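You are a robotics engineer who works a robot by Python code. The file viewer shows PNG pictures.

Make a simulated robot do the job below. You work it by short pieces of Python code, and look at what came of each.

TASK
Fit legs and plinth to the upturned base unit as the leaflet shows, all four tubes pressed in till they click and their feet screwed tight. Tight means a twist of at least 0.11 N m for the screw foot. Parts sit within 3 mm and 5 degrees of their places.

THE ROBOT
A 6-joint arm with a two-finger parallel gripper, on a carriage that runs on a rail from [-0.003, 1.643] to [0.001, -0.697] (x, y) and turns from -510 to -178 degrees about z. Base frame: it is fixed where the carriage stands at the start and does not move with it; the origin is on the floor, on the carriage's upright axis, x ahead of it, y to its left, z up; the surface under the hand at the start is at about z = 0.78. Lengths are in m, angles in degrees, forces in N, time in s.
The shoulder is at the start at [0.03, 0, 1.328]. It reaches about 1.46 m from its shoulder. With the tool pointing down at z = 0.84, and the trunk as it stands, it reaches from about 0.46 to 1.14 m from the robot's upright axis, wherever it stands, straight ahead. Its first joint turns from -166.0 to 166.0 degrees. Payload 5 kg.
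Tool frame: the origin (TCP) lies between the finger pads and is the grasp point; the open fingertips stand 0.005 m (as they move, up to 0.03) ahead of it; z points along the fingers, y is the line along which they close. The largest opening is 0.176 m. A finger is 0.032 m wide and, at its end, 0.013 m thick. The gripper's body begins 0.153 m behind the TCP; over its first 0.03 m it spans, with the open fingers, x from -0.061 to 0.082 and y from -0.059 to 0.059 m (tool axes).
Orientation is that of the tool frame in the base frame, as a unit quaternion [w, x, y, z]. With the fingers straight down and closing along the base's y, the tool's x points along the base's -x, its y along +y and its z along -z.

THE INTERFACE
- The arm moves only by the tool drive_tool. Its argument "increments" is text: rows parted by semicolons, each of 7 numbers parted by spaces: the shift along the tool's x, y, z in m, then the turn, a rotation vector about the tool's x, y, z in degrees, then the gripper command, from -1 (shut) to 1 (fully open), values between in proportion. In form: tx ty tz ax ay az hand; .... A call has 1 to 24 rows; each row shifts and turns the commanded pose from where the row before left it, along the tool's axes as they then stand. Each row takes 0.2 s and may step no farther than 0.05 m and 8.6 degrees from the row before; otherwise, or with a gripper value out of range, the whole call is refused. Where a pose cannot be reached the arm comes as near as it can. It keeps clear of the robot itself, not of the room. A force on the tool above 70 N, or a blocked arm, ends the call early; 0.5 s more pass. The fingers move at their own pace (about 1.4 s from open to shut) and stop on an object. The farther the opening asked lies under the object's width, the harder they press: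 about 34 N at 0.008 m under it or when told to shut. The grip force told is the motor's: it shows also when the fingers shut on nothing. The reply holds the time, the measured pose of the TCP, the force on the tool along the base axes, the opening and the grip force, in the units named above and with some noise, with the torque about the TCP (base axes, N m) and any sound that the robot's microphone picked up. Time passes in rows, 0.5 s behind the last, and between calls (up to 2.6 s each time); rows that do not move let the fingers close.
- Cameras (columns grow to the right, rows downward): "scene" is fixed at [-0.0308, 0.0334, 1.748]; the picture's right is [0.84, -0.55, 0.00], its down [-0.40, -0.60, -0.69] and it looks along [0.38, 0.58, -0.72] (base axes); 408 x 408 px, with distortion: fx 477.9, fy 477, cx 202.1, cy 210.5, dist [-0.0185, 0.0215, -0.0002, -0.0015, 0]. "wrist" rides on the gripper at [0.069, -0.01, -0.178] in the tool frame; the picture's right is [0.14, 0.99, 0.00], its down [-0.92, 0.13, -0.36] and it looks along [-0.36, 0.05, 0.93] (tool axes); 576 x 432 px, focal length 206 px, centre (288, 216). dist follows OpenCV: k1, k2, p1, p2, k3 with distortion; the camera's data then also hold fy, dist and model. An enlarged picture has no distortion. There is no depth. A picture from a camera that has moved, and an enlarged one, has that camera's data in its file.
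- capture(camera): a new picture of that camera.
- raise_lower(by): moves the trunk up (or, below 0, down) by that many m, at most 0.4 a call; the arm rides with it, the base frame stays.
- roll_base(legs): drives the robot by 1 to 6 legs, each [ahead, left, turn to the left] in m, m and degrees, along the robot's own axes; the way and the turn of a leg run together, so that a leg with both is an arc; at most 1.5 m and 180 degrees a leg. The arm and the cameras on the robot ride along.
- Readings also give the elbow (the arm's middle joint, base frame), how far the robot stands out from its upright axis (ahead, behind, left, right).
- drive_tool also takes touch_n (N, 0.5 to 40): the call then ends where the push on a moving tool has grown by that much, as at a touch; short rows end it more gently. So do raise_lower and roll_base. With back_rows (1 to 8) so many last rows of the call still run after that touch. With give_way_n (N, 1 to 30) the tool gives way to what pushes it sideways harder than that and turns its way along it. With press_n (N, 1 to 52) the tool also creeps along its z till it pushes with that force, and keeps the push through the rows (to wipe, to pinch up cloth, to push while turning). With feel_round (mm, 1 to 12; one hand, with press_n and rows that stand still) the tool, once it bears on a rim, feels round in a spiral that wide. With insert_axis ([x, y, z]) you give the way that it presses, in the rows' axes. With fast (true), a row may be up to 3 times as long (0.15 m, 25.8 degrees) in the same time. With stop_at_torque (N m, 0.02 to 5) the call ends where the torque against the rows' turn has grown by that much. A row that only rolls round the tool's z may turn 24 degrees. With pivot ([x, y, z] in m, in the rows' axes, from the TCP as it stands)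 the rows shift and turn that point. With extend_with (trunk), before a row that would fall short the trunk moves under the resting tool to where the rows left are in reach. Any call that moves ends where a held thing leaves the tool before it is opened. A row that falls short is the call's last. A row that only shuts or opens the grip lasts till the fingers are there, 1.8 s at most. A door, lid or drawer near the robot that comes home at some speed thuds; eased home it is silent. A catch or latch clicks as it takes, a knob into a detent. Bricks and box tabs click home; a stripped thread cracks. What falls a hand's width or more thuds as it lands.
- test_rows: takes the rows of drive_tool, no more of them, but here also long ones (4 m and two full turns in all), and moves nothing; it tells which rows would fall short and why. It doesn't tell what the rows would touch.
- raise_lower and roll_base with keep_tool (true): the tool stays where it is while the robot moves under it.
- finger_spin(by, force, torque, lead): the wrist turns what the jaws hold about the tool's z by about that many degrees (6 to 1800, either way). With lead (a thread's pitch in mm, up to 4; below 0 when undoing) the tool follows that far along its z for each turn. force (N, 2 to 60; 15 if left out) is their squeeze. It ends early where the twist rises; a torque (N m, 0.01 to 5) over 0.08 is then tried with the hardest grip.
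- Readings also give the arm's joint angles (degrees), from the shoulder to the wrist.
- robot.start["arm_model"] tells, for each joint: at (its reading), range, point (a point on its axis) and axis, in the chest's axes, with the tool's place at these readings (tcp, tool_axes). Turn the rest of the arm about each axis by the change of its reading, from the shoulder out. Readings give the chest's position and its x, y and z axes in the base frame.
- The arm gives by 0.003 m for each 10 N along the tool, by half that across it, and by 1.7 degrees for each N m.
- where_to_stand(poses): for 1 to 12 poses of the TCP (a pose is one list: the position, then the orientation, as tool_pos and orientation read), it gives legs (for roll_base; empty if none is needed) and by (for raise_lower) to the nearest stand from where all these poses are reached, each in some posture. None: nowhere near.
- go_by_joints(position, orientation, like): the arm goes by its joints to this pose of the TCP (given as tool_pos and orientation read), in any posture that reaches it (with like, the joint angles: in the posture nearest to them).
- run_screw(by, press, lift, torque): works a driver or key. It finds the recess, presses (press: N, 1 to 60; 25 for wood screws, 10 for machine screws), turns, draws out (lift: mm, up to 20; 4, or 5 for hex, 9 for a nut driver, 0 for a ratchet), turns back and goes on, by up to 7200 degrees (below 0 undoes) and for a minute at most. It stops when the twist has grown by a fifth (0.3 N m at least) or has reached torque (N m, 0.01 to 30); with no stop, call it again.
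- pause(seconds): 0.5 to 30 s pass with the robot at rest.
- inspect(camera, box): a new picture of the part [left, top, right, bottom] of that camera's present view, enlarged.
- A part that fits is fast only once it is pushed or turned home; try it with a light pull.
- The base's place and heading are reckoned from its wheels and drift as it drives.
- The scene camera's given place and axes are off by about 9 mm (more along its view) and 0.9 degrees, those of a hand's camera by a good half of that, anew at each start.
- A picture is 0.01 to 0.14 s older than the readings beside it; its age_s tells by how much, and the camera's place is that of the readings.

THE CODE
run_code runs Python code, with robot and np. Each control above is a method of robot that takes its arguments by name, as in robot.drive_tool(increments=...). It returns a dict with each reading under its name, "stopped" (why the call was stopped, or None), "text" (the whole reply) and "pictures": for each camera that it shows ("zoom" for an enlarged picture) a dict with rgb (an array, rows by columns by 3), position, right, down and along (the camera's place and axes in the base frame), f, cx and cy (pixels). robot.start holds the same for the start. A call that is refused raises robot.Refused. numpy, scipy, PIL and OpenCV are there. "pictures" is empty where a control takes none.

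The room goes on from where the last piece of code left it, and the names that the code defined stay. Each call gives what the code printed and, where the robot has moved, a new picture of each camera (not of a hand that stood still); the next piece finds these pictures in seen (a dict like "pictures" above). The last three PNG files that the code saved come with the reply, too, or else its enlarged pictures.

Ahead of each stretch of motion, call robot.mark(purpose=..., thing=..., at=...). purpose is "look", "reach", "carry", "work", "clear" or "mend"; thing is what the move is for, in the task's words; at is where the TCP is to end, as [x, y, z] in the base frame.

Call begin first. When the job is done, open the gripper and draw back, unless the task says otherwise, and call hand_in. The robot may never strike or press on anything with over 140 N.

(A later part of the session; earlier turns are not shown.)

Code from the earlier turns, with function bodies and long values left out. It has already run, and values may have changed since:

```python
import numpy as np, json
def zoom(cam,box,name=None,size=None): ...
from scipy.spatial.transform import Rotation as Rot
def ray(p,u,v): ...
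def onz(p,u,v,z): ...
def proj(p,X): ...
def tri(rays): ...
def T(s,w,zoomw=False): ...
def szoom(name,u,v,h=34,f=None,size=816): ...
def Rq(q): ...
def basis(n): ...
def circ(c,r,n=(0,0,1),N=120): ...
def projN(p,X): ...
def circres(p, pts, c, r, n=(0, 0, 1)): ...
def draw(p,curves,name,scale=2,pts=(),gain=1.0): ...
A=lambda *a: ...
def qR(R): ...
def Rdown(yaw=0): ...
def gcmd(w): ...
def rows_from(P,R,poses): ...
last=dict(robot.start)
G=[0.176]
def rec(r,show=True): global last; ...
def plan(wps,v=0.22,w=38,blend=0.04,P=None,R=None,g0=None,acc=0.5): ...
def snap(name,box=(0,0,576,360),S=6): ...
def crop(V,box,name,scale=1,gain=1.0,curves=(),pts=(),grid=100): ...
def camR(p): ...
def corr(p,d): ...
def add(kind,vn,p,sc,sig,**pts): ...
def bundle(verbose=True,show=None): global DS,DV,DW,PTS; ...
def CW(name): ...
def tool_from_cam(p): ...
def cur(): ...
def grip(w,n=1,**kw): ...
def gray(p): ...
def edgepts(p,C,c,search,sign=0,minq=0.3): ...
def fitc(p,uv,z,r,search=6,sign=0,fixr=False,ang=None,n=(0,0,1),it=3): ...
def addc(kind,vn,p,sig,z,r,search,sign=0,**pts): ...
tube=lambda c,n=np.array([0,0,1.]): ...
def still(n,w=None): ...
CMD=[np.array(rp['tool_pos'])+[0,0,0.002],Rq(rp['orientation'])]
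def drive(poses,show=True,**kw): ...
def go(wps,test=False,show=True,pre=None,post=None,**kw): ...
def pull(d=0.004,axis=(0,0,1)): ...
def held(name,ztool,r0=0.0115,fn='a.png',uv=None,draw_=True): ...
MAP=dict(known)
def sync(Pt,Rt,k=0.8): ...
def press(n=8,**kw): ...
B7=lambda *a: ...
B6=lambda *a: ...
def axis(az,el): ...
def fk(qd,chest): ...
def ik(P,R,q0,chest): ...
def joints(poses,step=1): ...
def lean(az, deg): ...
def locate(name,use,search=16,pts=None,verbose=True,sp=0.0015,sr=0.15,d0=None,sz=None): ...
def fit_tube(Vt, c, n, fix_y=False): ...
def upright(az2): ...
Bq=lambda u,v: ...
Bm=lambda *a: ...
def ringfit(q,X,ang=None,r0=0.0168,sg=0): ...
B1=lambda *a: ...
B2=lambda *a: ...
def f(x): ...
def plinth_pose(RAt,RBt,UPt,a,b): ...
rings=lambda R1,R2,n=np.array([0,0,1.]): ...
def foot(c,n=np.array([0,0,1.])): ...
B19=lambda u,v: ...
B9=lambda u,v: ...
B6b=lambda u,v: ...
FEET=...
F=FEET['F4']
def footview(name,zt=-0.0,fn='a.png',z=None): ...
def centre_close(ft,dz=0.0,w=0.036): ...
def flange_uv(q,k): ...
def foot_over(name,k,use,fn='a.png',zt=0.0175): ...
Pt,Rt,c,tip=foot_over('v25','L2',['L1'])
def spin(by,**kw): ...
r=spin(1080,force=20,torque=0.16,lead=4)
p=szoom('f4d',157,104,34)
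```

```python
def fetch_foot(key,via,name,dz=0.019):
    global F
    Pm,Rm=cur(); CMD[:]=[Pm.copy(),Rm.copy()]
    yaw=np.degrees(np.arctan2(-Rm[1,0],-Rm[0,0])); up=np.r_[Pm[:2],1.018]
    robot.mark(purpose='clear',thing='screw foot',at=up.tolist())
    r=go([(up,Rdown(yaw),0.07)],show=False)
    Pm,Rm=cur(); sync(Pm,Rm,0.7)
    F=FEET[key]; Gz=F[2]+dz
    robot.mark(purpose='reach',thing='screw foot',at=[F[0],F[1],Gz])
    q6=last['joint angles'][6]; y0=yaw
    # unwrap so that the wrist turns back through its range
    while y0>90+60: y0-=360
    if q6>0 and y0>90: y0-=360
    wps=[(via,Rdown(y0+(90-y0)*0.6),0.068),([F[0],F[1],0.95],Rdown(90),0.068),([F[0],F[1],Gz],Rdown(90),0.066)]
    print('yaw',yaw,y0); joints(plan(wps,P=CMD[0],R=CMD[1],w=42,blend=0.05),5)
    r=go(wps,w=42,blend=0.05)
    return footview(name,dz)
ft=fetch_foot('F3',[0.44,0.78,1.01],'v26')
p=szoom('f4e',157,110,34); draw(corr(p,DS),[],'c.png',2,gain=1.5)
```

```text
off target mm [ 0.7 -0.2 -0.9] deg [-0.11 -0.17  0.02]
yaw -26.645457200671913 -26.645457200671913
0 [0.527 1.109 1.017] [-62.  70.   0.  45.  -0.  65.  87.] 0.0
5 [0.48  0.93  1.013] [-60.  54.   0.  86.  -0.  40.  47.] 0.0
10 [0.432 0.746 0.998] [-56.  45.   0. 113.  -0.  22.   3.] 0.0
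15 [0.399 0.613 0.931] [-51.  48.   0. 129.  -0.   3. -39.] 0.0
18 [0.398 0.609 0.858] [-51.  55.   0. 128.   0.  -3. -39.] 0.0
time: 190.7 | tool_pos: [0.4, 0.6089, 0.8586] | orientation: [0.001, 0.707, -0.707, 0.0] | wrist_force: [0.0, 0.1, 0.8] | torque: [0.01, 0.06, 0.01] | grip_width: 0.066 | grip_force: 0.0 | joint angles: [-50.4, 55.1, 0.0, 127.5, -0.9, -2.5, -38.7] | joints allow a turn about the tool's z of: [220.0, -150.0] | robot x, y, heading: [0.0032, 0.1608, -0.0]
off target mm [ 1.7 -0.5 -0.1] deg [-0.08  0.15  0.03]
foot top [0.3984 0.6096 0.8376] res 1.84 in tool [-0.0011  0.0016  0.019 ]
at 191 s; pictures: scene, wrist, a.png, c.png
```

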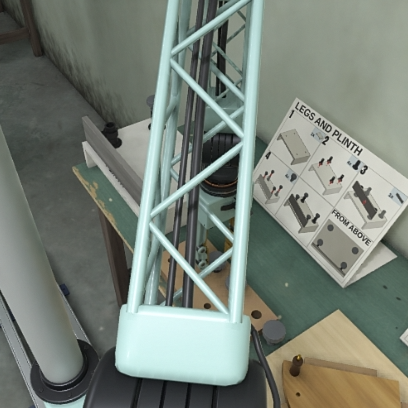

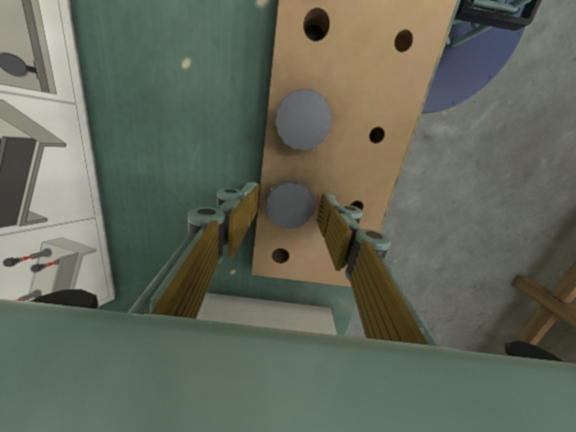

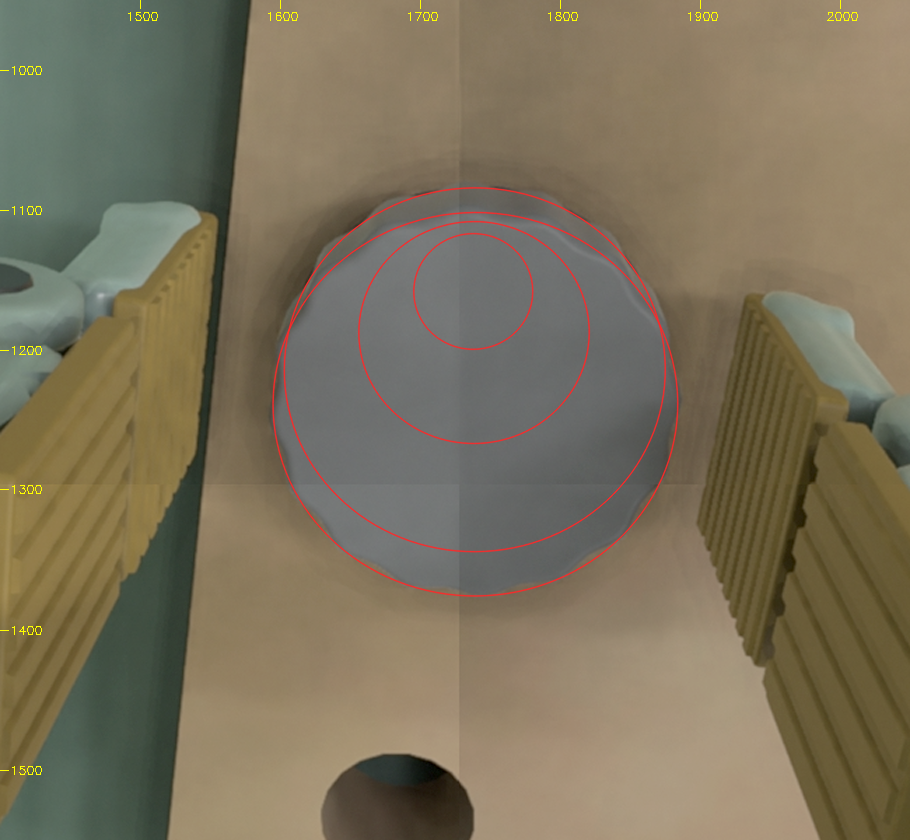

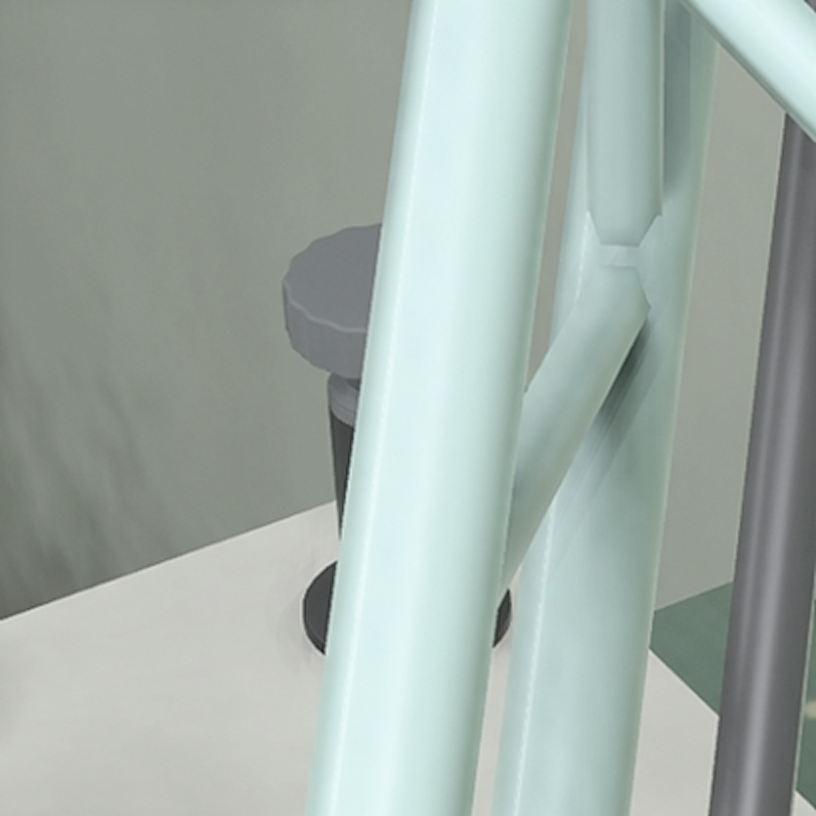

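```python
def carry_foot(k,vias,name,use,ft,dz=0.0):
    r=centre_close(ft+[0.0004,0,0],dz)
    Pm,Rm=cur(); sync(Pm,Rm,0.6)
    X=MAP[k][0]
    robot.mark(purpose='carry',thing='screw foot',at=[X[0],X[1],0.995])
    wps=[(v,Rdown(90),0.036) for v in vias]+[([X[0],X[1],1.04],Rdown(90),0.036),([X[0],X[1],1.014],Rdown(90),0.036)]
    go(wps,test=True,blend=0.05)
    r=go(wps,blend=0.05)
    V=snap(name); q=CW(name)
    crop(q,(0,0,3456,2100),'b.png',0.45,1.3,curves=sum([tube(MAP[k][0]) for k in('L1','L2','L3','L4')],[]),pts=[PTS['c2']])
    return foot_over(name,k,use,zt=0.0185)
Pt,Rt,c,tip=carry_foot('L1',[[F[0],F[1],0.96],[0.392,0.76,1.035]],'v27',[],ft)
print(flange_uv(CW('v27'),'L2'))
```

```text
time: 191.5 | tool_pos: [0.3966, 0.609, 0.8586] | orientation: [0.0, 0.707, -0.707, -0.001] | wrist_force: [0.2, -0.1, 0.6] | torque: [-0.01, -0.04, -0.01] | grip_width: 0.0502 | grip_force: 33.5 | joint angles: [-50.7, 55.0, 0.0, 127.7, -0.6, -2.6, -38.8] | joints allow a turn about the tool's z of: [220.0, -150.0] | robot x, y, heading: [0.0032, 0.1608, -0.0]
18 rows: every row is in reach
time: 195.7 | tool_pos: [0.3777, 1.1197, 1.0143] | orientation: [0.0, 0.708, -0.706, -0.002] | wrist_force: [0.4, 0.2, -1.2] | torque: [0.0, -0.01, -0.04] | grip_width: 0.0502 | grip_force: 33.6 | joint angles: [-70.0, 64.0, 0.0, 59.8, 0.1, 56.1, -20.1] | joints allow a turn about the tool's z of: [190.0, -150.0] | robot x, y, heading: [0.0032, 0.1608, -0.0]
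off target mm [-0.  -0.1 -0.1] deg [0.1  0.14 0.05]
 flange L1 [ 0.8 -0.6] 0.23
tool in map [0.3763 1.12   1.0139] rot-CMD [ 0.05  0.12 -0.05] pos-CMD [-1.1  0.3 -0.1] reading [0.3777, 1.1197, 1.0143] res 0.1 d [ 0.6  0.6 -0.1] [-0.01  0.01  0.  ]
foot in tool [-0.0004 -0.0001  0.0185] tip - mouth mm [-1.1  0.7  8.7]
 flange L2 [-0.3 -0.6] 0.21
(array([0.5276, 1.1196, 0.8657]), array([1159.4698,  992.749 ]))
at 196 s; pictures: scene, wrist, b.png, a.png
```

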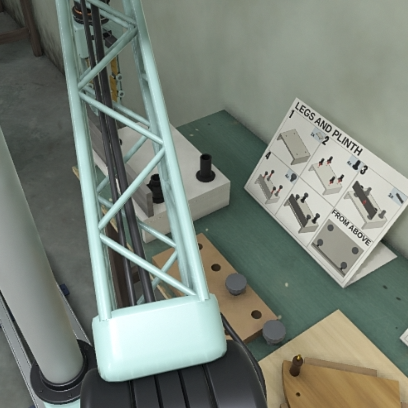

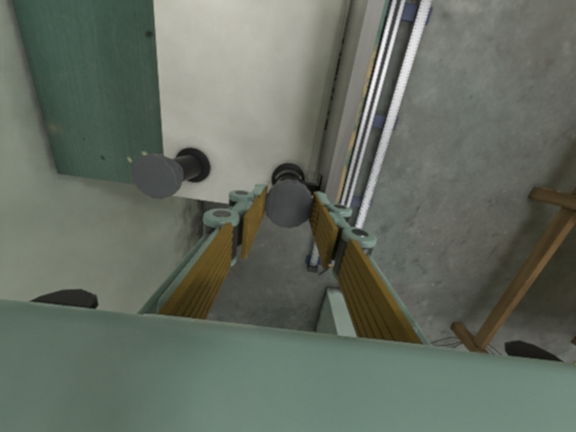

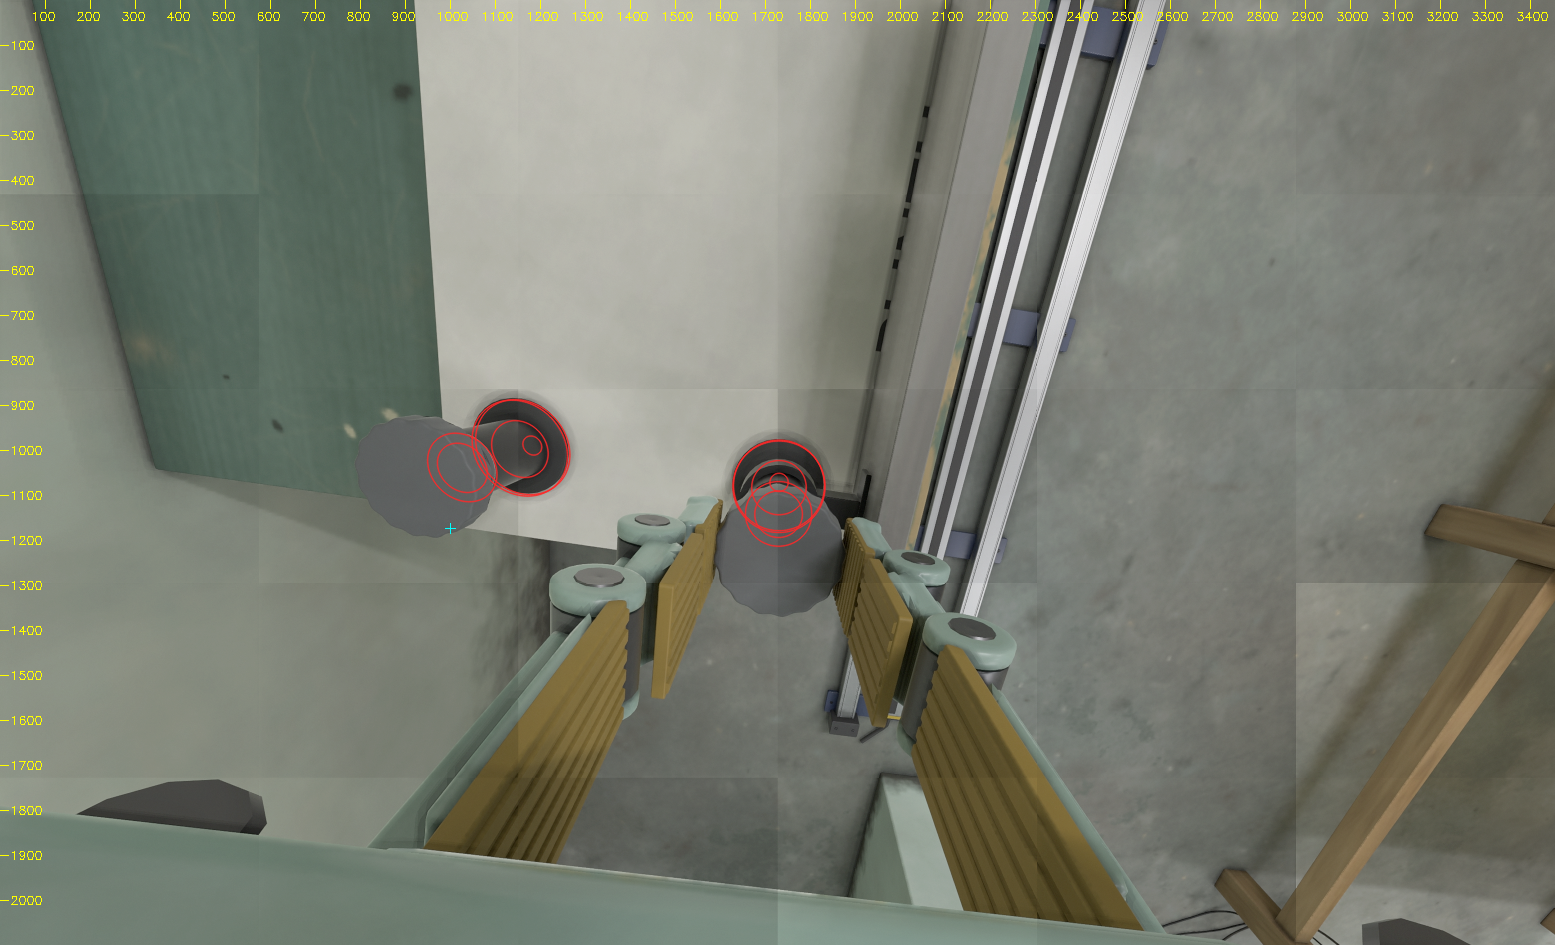

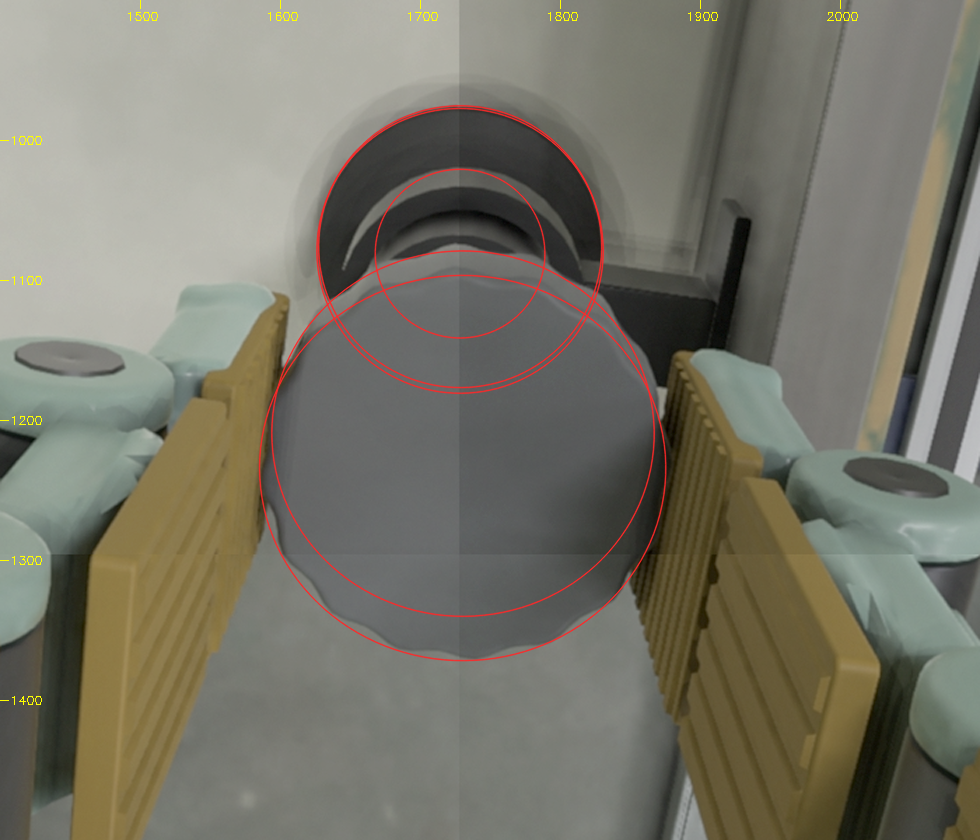

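```python
def feed(k,tip,extra=(0,0.0002)):
    off=(MAP[k][0]-tip); p0=CMD[0].copy(); gap=-off[2]; sh=np.array([off[0]+extra[0],off[1]+extra[1],0])
    poses=[(p0+sh+[0,0,-dz],CMD[1],gcmd(G[0])) for dz in (0.002,0.005,0.009,0.013,gap+0.008,gap+0.011,gap+0.014)]
    z0=last['tool_pos'][2]; r=drive(poses,touch_n=5); dep=z0-r['tool_pos'][2]-gap; print('stem in by mm',round(dep*1e3,1)); return dep
dep=feed('L1',tip)
p=szoom('f3b',107,122,34); draw(corr(p,DS),[],'c.png',2,gain=1.5)
V=snap('v28',(192,144,384,288)); Pt,Rt,c,tip=foot_over('v28','L1',[],zt=0.0185); print(np.degrees(Rot.from_matrix(Rt@Rdown(90).T).as_rotvec()))
```

```text
time: 197.7 | tool_pos: [0.3786, 1.1188, 0.997] | orientation: [0.0, 0.708, -0.706, 0.0] | wrist_force: [-0.1, 0.0, 0.2] | torque: [-0.02, -0.05, 0.01] | grip_width: 0.0502 | grip_force: 33.8 | joint angles: [-70.0, 65.1, 0.0, 59.7, 0.0, 55.3, -20.0] | joints allow a turn about the tool's z of: [190.0, -150.0] | robot x, y, heading: [0.0032, 0.1608, -0.0] | stopped in row 7: the force on the tool changed by as much as was asked; the commanded pose now lies on the row's line, as far along as the tool got
stem in by mm 8.6
 flange L1 [ 0.5 -2.6] 0.22
tool in map [0.3776 1.12   0.9961] rot-CMD [-0.07 -0.01 -0.09] pos-CMD [-1.   1.2 -0.9] reading [0.3786, 1.1188, 0.997] res 0.2 d [0.1 2.4 0. ] [-0.03  0.    0.  ]
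foot in tool [-0.0003 -0.0001  0.0185] tip - mouth mm [ 0.3  0.6 -9.1]
[-0.0701 -0.0074  0.0722]
at 198 s; pictures: scene, wrist, c.png, a.png
```

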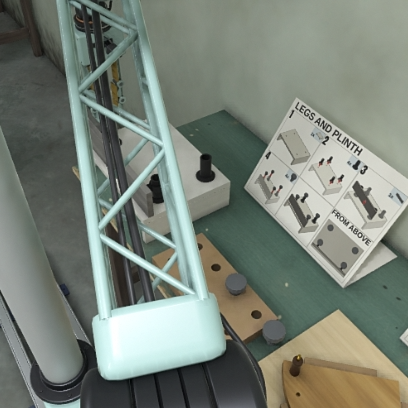

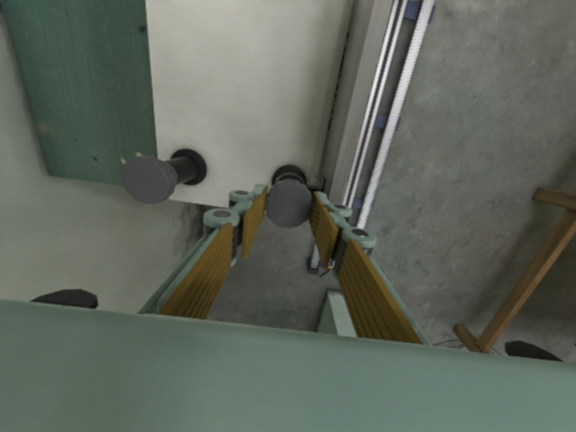

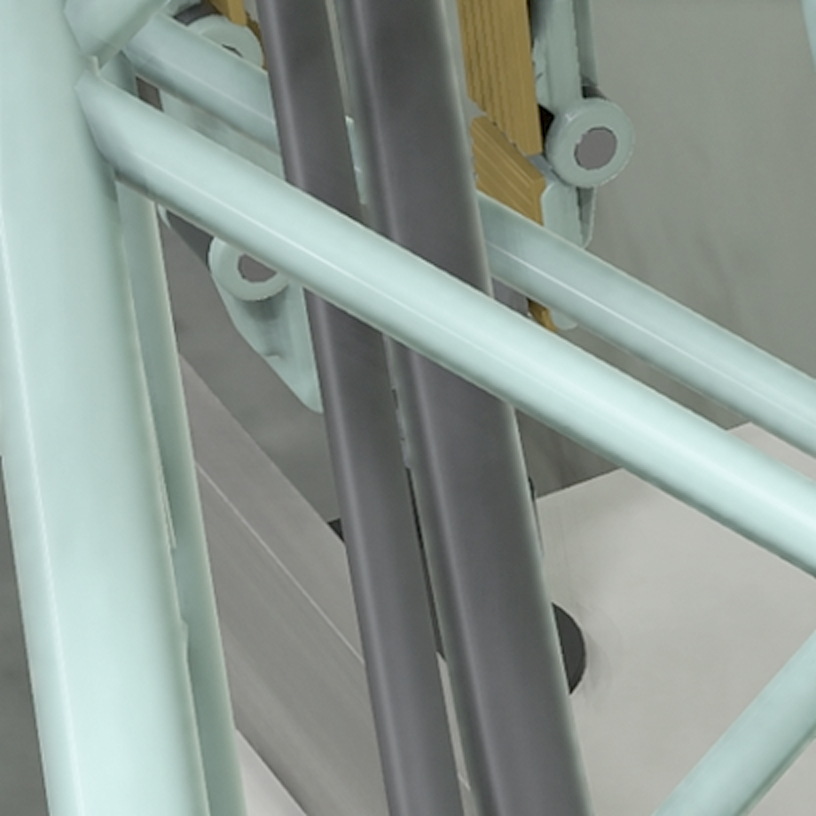

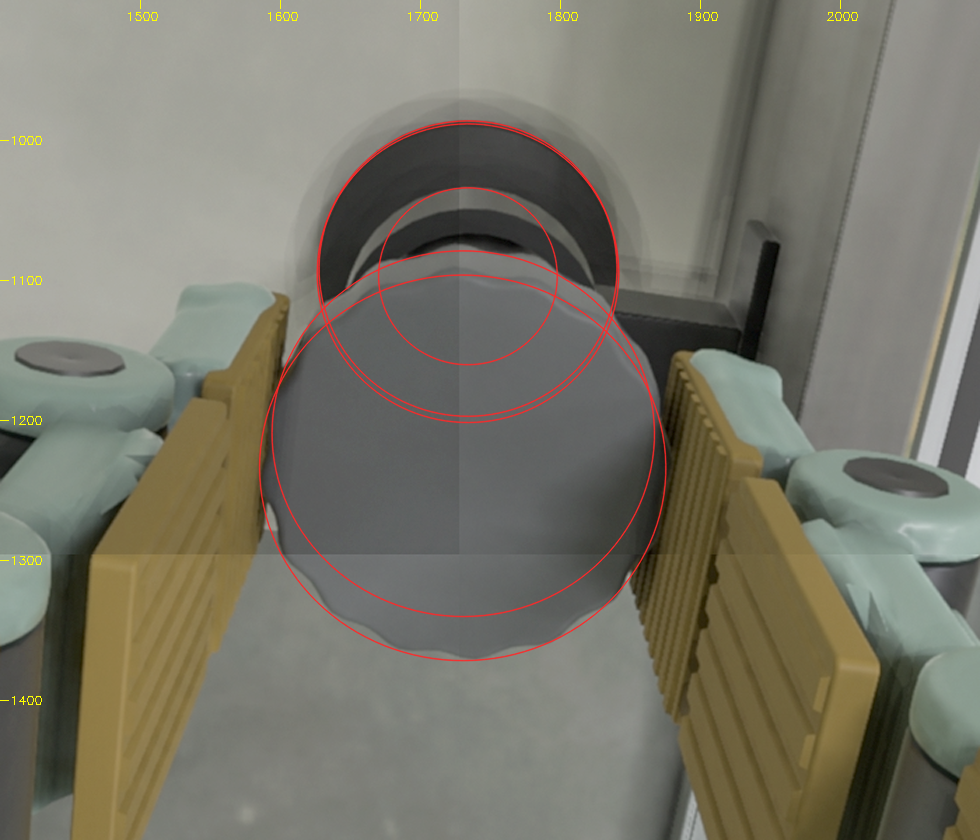

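```python
robot.mark(purpose='work',thing='screw foot',at=[0.378,1.119,0.986])
r=spin(1300,force=20,torque=0.17,lead=4)
```

```text
time: 256.8 | tool_pos: [0.3795, 1.1173, 0.9833] | orientation: [0.002, 0.644, 0.765, -0.003] | wrist_force: [0.6, 0.3, -0.2] | mean force: [0.06, -0.06, -0.37] | torque: [0.02, -0.01, -0.01] | grip_width: 0.0728 | grip_force: 0.2 | joint angles: [-70.0, 65.9, 0.0, 59.4, -0.1, 55.1, 150.3] | robot x, y, heading: [0.0032, 0.1608, -0.0] | fingers rolled: 1070.0 | strokes: 7
at 257 s; pictures: scene, wrist
```

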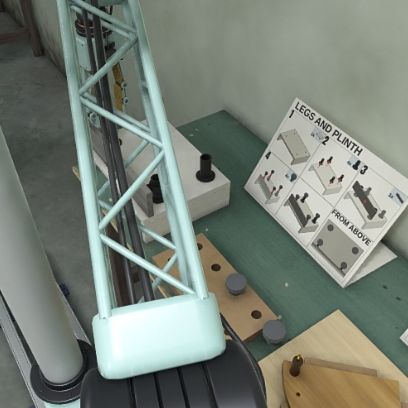

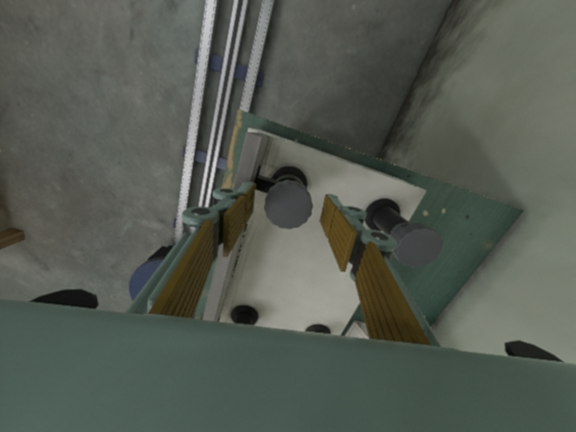

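```python
r=spin(200,force=20,torque=0.17,lead=4)
```

```text
time: 274.6 | tool_pos: [0.3794, 1.1175, 0.9835] | orientation: [0.0, 0.737, -0.676, 0.002] | wrist_force: [0.4, 0.2, 0.3] | mean force: [-0.01, 0.17, 0.07] | torque: [0.02, -0.02, -0.02] | grip_width: 0.0728 | grip_force: 0.1 | joint angles: [-70.0, 65.8, 0.0, 59.6, -0.1, 54.8, -24.9] | robot x, y, heading: [0.0032, 0.1608, -0.0] | fingers rolled: 1.0 | strokes: 2 | stopped: the twist at the wrist rose to the torque asked for
at 275 s; pictures: scene, wrist
```

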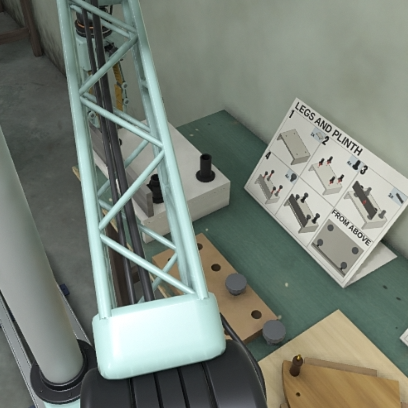

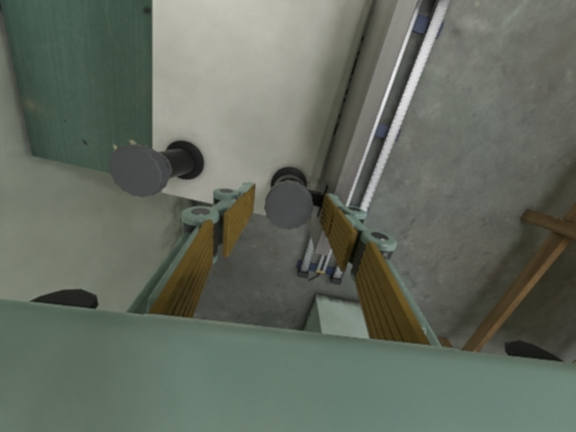

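```python
ft=fetch_foot('F2',[0.392,0.72,1.005],'v29',dz=0.0185)
p=szoom('f3e',108,132,34); draw(corr(p,DS),foot(MAP['L1'][0]+[0,0,0.034])[:3],'c.png',2,gain=1.5)
F1=FEET['F1']
print(robot.test_rows(increments=rows_from(CMD[0],CMD[1],[([F1[0],F1[1],0.95],Rdown(90),0),([F1[0],F1[1],0.92],Rdown(90),0),([F1[0],F1[1],0.89],Rdown(90),0),([F1[0],F1[1],0.85],Rdown(90),0)]))['text'])
```

```text
off target mm [-0.1  0.4 -0. ] deg [-0.15 -0.07 -0.03]
yaw 94.92100804796021 94.92100804796021
0 [0.379 1.108 1.018] [-70.  63.   0.  62.  -0.  55. -25.] 0.0
5 [0.386 0.904 1.011] [-64.  50.   0.  96.  -0.  34. -29.] 0.0
10 [0.393 0.687 0.995] [-55.  43.   0. 122.  -0.  15. -36.] 0.0
15 [0.398 0.529 0.897] [-45.  51.   0. 136.   0.  -7. -45.] 0.0
17 [0.398 0.529 0.857] [-45.  55.   0. 135.   0. -10. -45.] 0.0
time: 280.0 | tool_pos: [0.4012, 0.5302, 0.8567] | orientation: [0.002, 0.709, -0.706, -0.002] | wrist_force: [0.3, 0.3, -1.1] | torque: [-0.03, 0.1, 0.04] | grip_width: 0.0655 | grip_force: 0.1 | joint angles: [-44.7, 55.3, 0.0, 134.5, -0.8, -9.7, -44.6] | joints allow a turn about the tool's z of: [220.0, -130.0] | robot x, y, heading: [0.0032, 0.1608, -0.0]
off target mm [ 2.9  0.4 -1.8] deg [0.   0.26 0.18]
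foot top [0.3992 0.5303 0.8356] res 2.01 in tool [-0.0013  0.0023  0.0185]
would fall short: row 1 (row 1: joint 3 at its end (1 is at the shoulder); short by 0.007 m and 0.0 degrees; another posture of the arm reaches the last pose; with extend_with the robot looks for a place from which the rows are in reach)
at 280 s; pictures: scene, wrist, a.png, c.png
```

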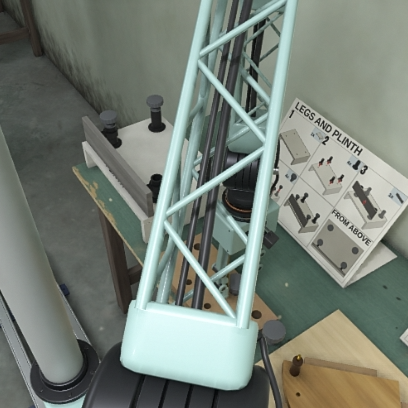

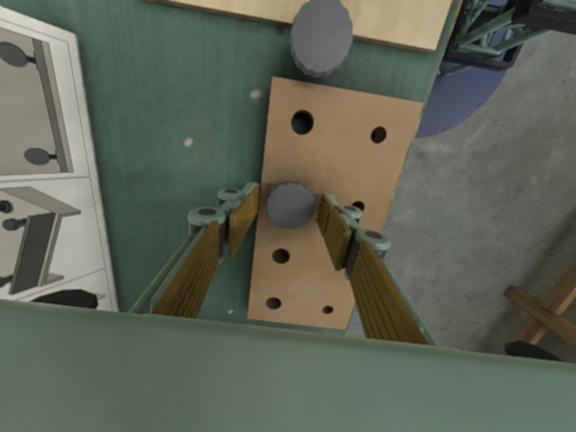

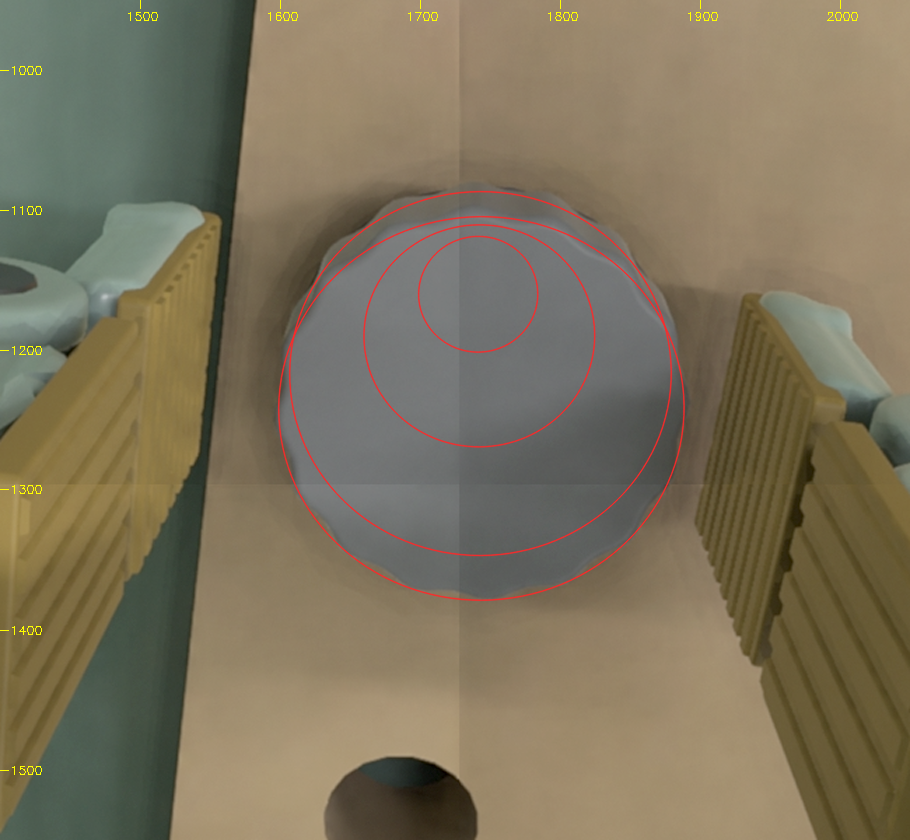

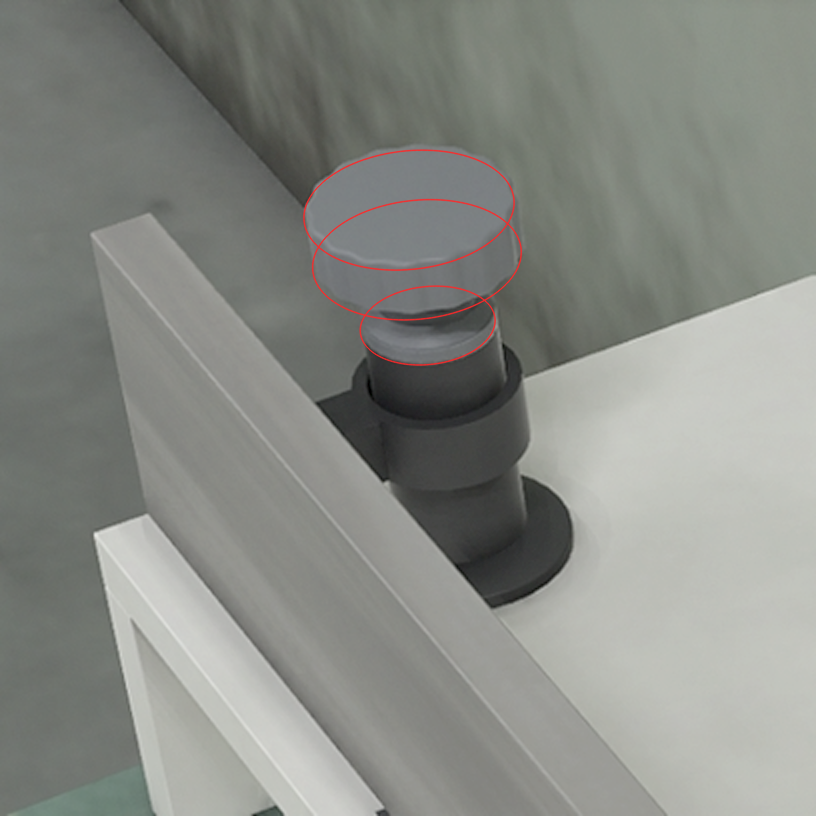

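```python
Pt,Rt,c,tip=carry_foot('L4',[[F[0],F[1],0.95],[0.385,0.72,1.035]],'v30',['L3'],ft,dz=0.002)
```

```text
time: 280.6 | tool_pos: [0.3987, 0.532, 0.8598] | orientation: [0.002, 0.709, -0.706, -0.002] | wrist_force: [-1.0, 0.4, -0.5] | torque: [0.02, -0.03, 0.0] | grip_width: 0.0499 | grip_force: 33.7 | joint angles: [-45.0, 55.0, 0.0, 134.6, -0.8, -9.5, -44.3] | joints allow a turn about the tool's z of: [220.0, -130.0] | robot x, y, heading: [0.0032, 0.1608, -0.0]
13 rows: every row is in reach
time: 283.7 | tool_pos: [0.3777, 0.8476, 1.0148] | orientation: [0.001, 0.709, -0.706, -0.002] | wrist_force: [0.4, -0.9, 0.1] | torque: [0.01, 0.01, 0.01] | grip_width: 0.0499 | grip_force: 33.2 | joint angles: [-63.1, 46.9, 0.0, 104.4, 0.5, 28.7, -27.5] | joints allow a turn about the tool's z of: [200.0, -140.0] | robot x, y, heading: [0.0032, 0.1608, -0.0]
off target mm [-0.7 -1.5  0.2] deg [0.12 0.23 0.2 ]
 flange L4 [-0.8 -0.9] 0.23
  L3 [-0.  -0.7] 0.0111 0.3 
tool in map [0.3772 0.8487 1.0135] rot-CMD [0.18 0.22 0.15] pos-CMD [-0.8 -0.5 -0.5] reading [0.3777, 0.8476, 1.0148] res 1.6 d [-0.4  0.6  0.4] [-0.02 -0.01  0.01]
foot in tool [ 0.001  -0.0003  0.0185] tip - mouth mm [-0.8 -1.3  8.3]
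at 284 s; pictures: scene, wrist, b.png, a.png
```

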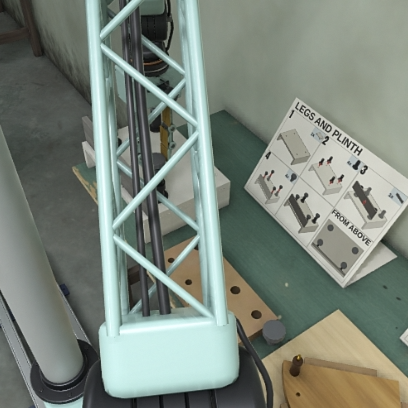

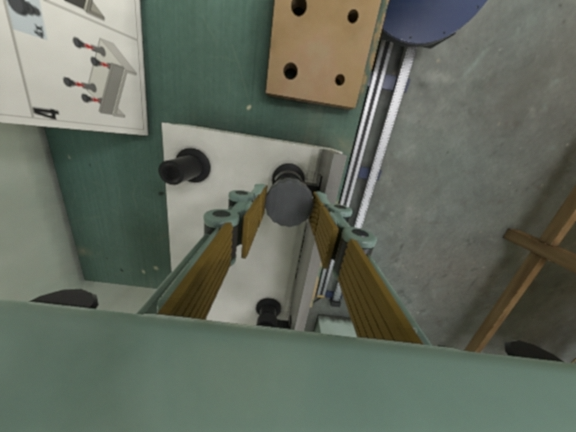

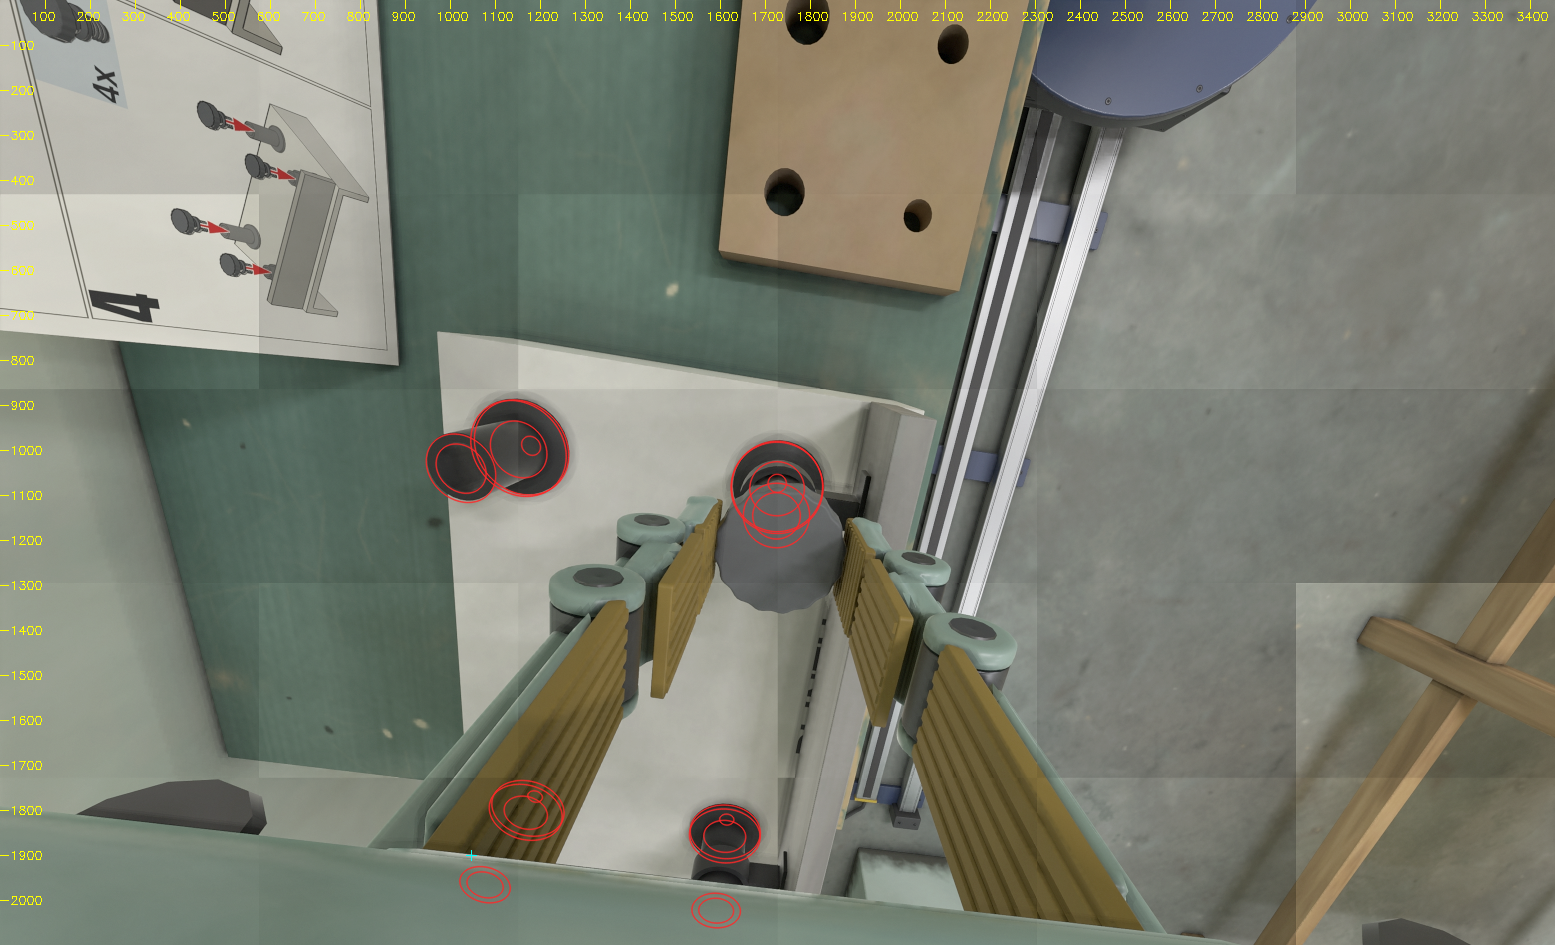

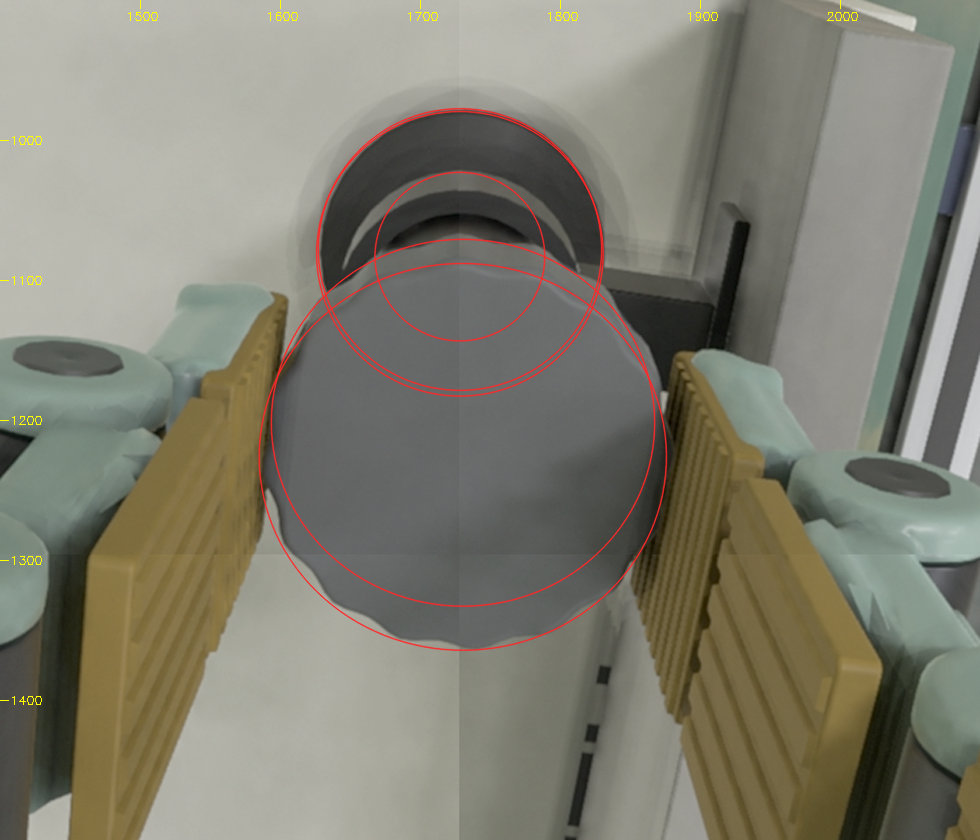

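```python
dep=feed('L4',tip,extra=(0,0))
if 0.0065<dep<0.012:
    robot.mark(purpose='work',thing='screw foot',at=[0.378,0.849,0.985])
    r=spin(720,force=20,torque=0.17,lead=4)
    if not r['stopped']: r=spin(500,force=20,torque=0.17,lead=4)
```

```text
time: 285.6 | tool_pos: [0.3777, 0.8499, 0.997] | orientation: [0.001, 0.709, -0.706, -0.002] | wrist_force: [-0.5, 0.7, 0.3] | torque: [0.04, -0.01, 0.0] | grip_width: 0.0499 | grip_force: 33.3 | joint angles: [-63.1, 48.3, 0.0, 104.1, 0.4, 27.6, -27.5] | joints allow a turn about the tool's z of: [200.0, -140.0] | robot x, y, heading: [0.0032, 0.1608, -0.0] | stopped in row 7: the force on the tool changed by as much as was asked; the commanded pose now lies on the row's line, as far along as the tool got
stem in by mm 9.5
time: 324.4 | tool_pos: [0.3791, 0.8472, 0.9877] | orientation: [0.001, 0.706, 0.708, 0.003] | wrist_force: [0.0, -0.5, 0.0] | mean force: [-0.03, 0.09, -0.17] | torque: [-0.01, 0.01, 0.02] | grip_width: 0.0732 | grip_force: 0.1 | joint angles: [-63.2, 48.7, 0.0, 104.8, -0.3, 26.2, 153.2] | robot x, y, heading: [0.0032, 0.1608, -0.0] | fingers rolled: 720.0 | strokes: 5
time: 357.2 | tool_pos: [0.3781, 0.848, 0.9844] | orientation: [-0.002, 0.251, 0.968, 0.0] | wrist_force: [-0.2, 0.0, -0.5] | mean force: [0.04, -0.03, -0.2] | torque: [-0.03, -0.01, -0.04] | grip_width: 0.0732 | grip_force: 0.0 | joint angles: [-63.0, 49.1, 0.0, 104.5, 0.7, 26.4, 91.6] | robot x, y, heading: [0.0032, 0.1608, -0.0] | fingers rolled: 312.0 | strokes: 4 | stopped: the twist at the wrist rose to the torque asked for
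at 357 s; pictures: scene, wrist
```

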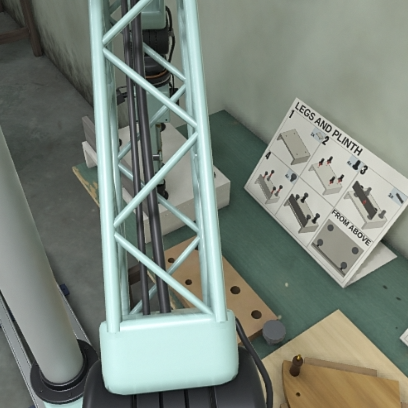

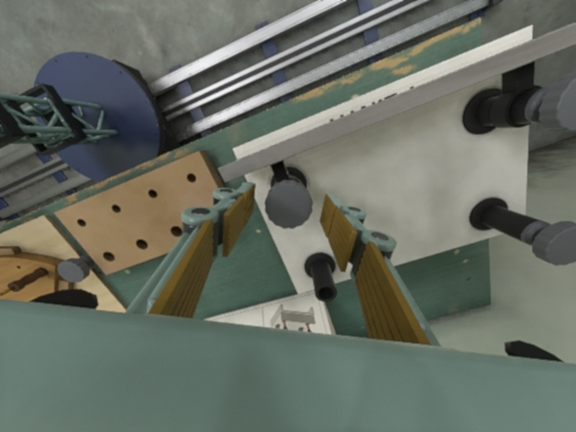

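```python
Pm,Rm=cur(); CMD[:]=[Pm.copy(),Rm.copy()]
yaw=np.degrees(np.arctan2(-Rm[1,0],-Rm[0,0])); up=np.r_[Pm[:2],1.018]
robot.mark(purpose='clear',thing='screw foot',at=up.tolist())
r=go([(up,Rdown(yaw),0.07)],show=False)
Pm,Rm=cur(); sync(Pm,Rm,0.7)
F=FEET['F1']; Gz=F[2]+0.018
wps=[([0.385,0.72,1.005],Rdown(10),0.068),([0.398,0.45,0.925],Rdown(85),0.068),([F[0],F[1],0.90],Rdown(90),0.068),([F[0],F[1],Gz],Rdown(90),0.066)]
joints(plan(wps,P=CMD[0],R=CMD[1],w=42,blend=0.04),2)
P_,R_=CMD; txt=robot.test_rows(increments=rows_from(P_,R_,plan(wps,P=P_,R=R_,w=42,blend=0.04)[:24]))['text']; print(txt)
if 'every row' in txt:
    robot.mark(purpose='reach',thing='screw foot',at=[F[0],F[1],Gz])
    r=go(wps,w=42,blend=0.04)
    ft=footview('v31',0.018)
```

```text
off target mm [-0.1 -0.1  1.3] deg [0.2  0.15 0.  ]
0 [0.379 0.842 1.018] [-63.  46.   0. 105.   0.  28.  90.] 0.0
2 [0.381 0.798 1.013] [-61.  45.   0. 111.   0.  25.  75.] 0.0
4 [0.384 0.745 1.008] [-59.  43.   0. 117.   0.  20.  56.] 0.0
6 [0.387 0.688 0.996] [-56.  43.   0. 123.  -0.  14.  37.] 0.0
8 [0.389 0.629 0.978] [-53.  43.   0. 128.  -0.   8.  17.] 0.0
10 [0.392 0.571 0.961] [-49.  44.   0. 134.  -0.   2.  -3.] 0.0
12 [0.395 0.512 0.943] [-44.  46.   0. 139.   0.  -4. -24.] 0.0
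14 [0.397 0.451 0.925] [-38.  48.   0. 143.   0. -11. -46.] 0.0
16 [0.396 0.388 0.886] [-32.  54.   0. 146.   0. -20. -58.] 0.0
18 [0.396 0.387 0.849] [-32.  58.   0. 145.   0. -23. -58.] 0.0
every row is in reach
time: 362.9 | tool_pos: [0.3958, 0.3868, 0.8499] | orientation: [-0.001, 0.708, -0.706, 0.0] | wrist_force: [-0.8, 0.1, -0.4] | torque: [0.03, 0.02, 0.03] | grip_width: 0.0664 | grip_force: 0.1 | joint angles: [-31.7, 58.1, 0.0, 145.3, 0.2, -23.5, -58.5] | joints allow a turn about the tool's z of: [230.0, -110.0] | robot x, y, heading: [0.0032, 0.1608, -0.0]
off target mm [ 0.  -0.5  0.8] deg [ 0.01 -0.12  0.11]
foot top [0.3959 0.387  0.832 ] res 1.98 in tool [-0.0009 -0.0002  0.018 ]
at 363 s; pictures: scene, wrist, a.png
```

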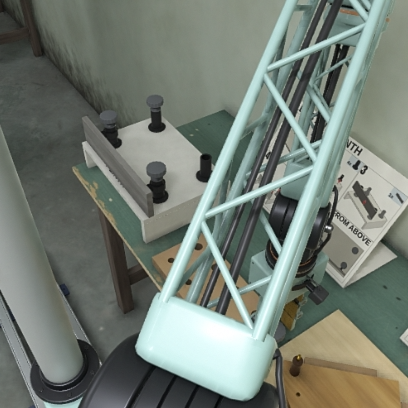

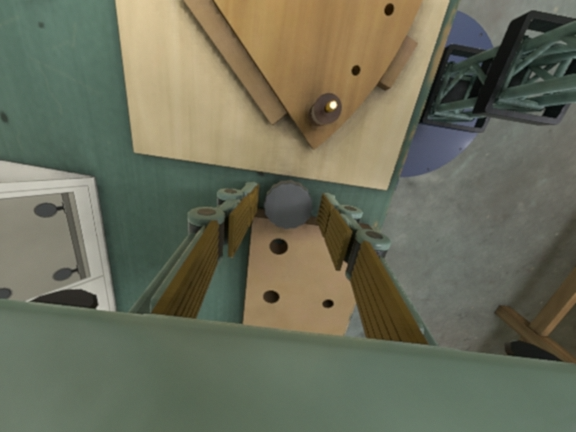

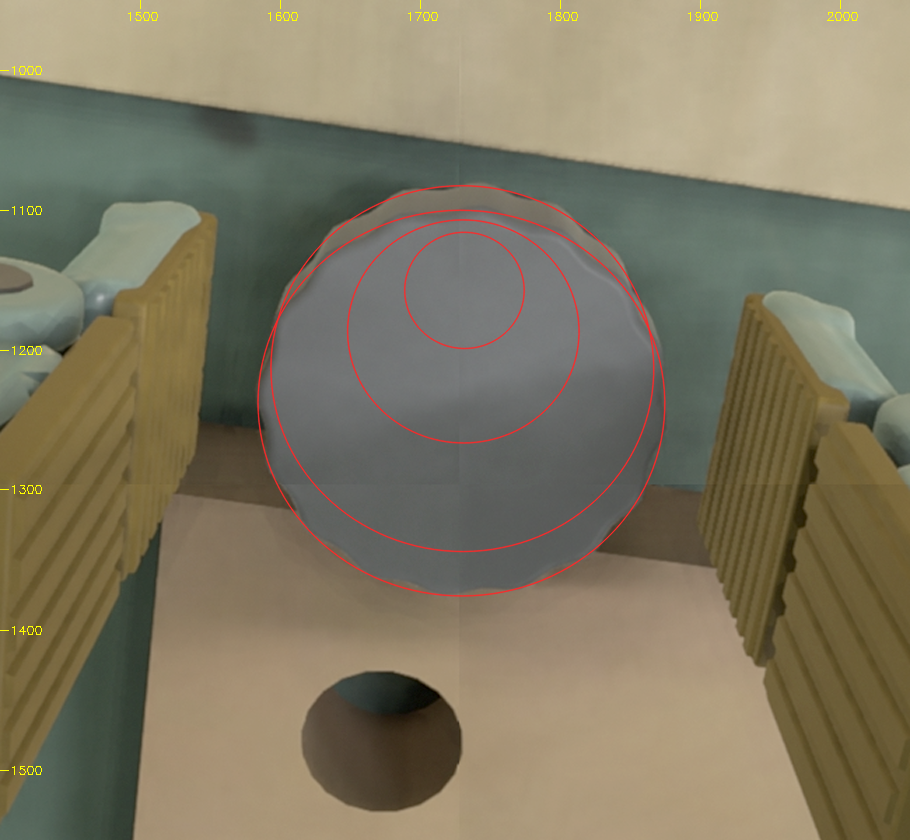

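```python
r=grip(0.036)
Pm,Rm=cur(); sync(Pm,Rm,0.6)
k='L3'; X=MAP[k][0]
robot.mark(purpose='carry',thing='screw foot',at=[X[0],X[1],0.995])
wps=[([F[0],F[1],0.905],Rdown(90),0.036),([0.495,0.72,1.035],Rdown(90),0.036),([X[0],X[1],1.04],Rdown(90),0.036),([X[0],X[1],1.014],Rdown(90),0.036)]
txt=robot.test_rows(increments=rows_from(CMD[0],CMD[1],plan(wps,P=CMD[0],R=CMD[1],blend=0.05)))['text']; print(txt)
if 'every row' in txt:
    r=go(wps,blend=0.05)
    V=snap('v32',(192,72,480,288)); Pt,Rt,c,tip=foot_over('v32','L3',[],zt=0.0185)
```

```text
time: 363.9 | tool_pos: [0.3956, 0.3867, 0.8499] | orientation: [-0.001, 0.708, -0.706, 0.0] | wrist_force: [0.1, -0.5, -0.2] | mean force: [0.14, 0.05, -0.25] | torque: [-0.01, 0.03, -0.01] | grip_width: 0.0491 | grip_force: 33.2 | joint angles: [-31.7, 58.1, 0.0, 145.3, 0.2, -23.5, -58.5] | joints allow a turn about the tool's z of: [230.0, -110.0] | robot x, y, heading: [0.0032, 0.1608, -0.0]
every row is in reach
time: 367.6 | tool_pos: [0.5285, 0.8502, 1.0143] | orientation: [-0.002, 0.708, -0.706, 0.0] | wrist_force: [0.1, -0.7, -0.3] | torque: [0.03, -0.04, 0.0] | grip_width: 0.0491 | grip_force: 34.0 | joint angles: [-54.2, 51.3, 0.0, 92.4, -0.2, 36.1, -35.7] | joints allow a turn about the tool's z of: [200.0, -130.0] | robot x, y, heading: [0.0032, 0.1608, -0.0]
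off target mm [0.1 0.8 0.3] deg [ 0.09 -0.18  0.09]
 flange L3 [-0.2 -1.6] 0.22
tool in map [0.5275 0.851  1.0143] rot-CMD [ 0.05 -0.2   0.01] pos-CMD [-0.3  1.9  0.3] reading [0.5285, 0.8502, 1.0143] res 0.2 d [-0.3  1.2  0.5] [-0.03 -0.01 -0.  ]
foot in tool [-0.0014 -0.0002  0.0185] tip - mouth mm [0.1 3.3 9.1]
at 368 s; pictures: scene, wrist, a.png
```

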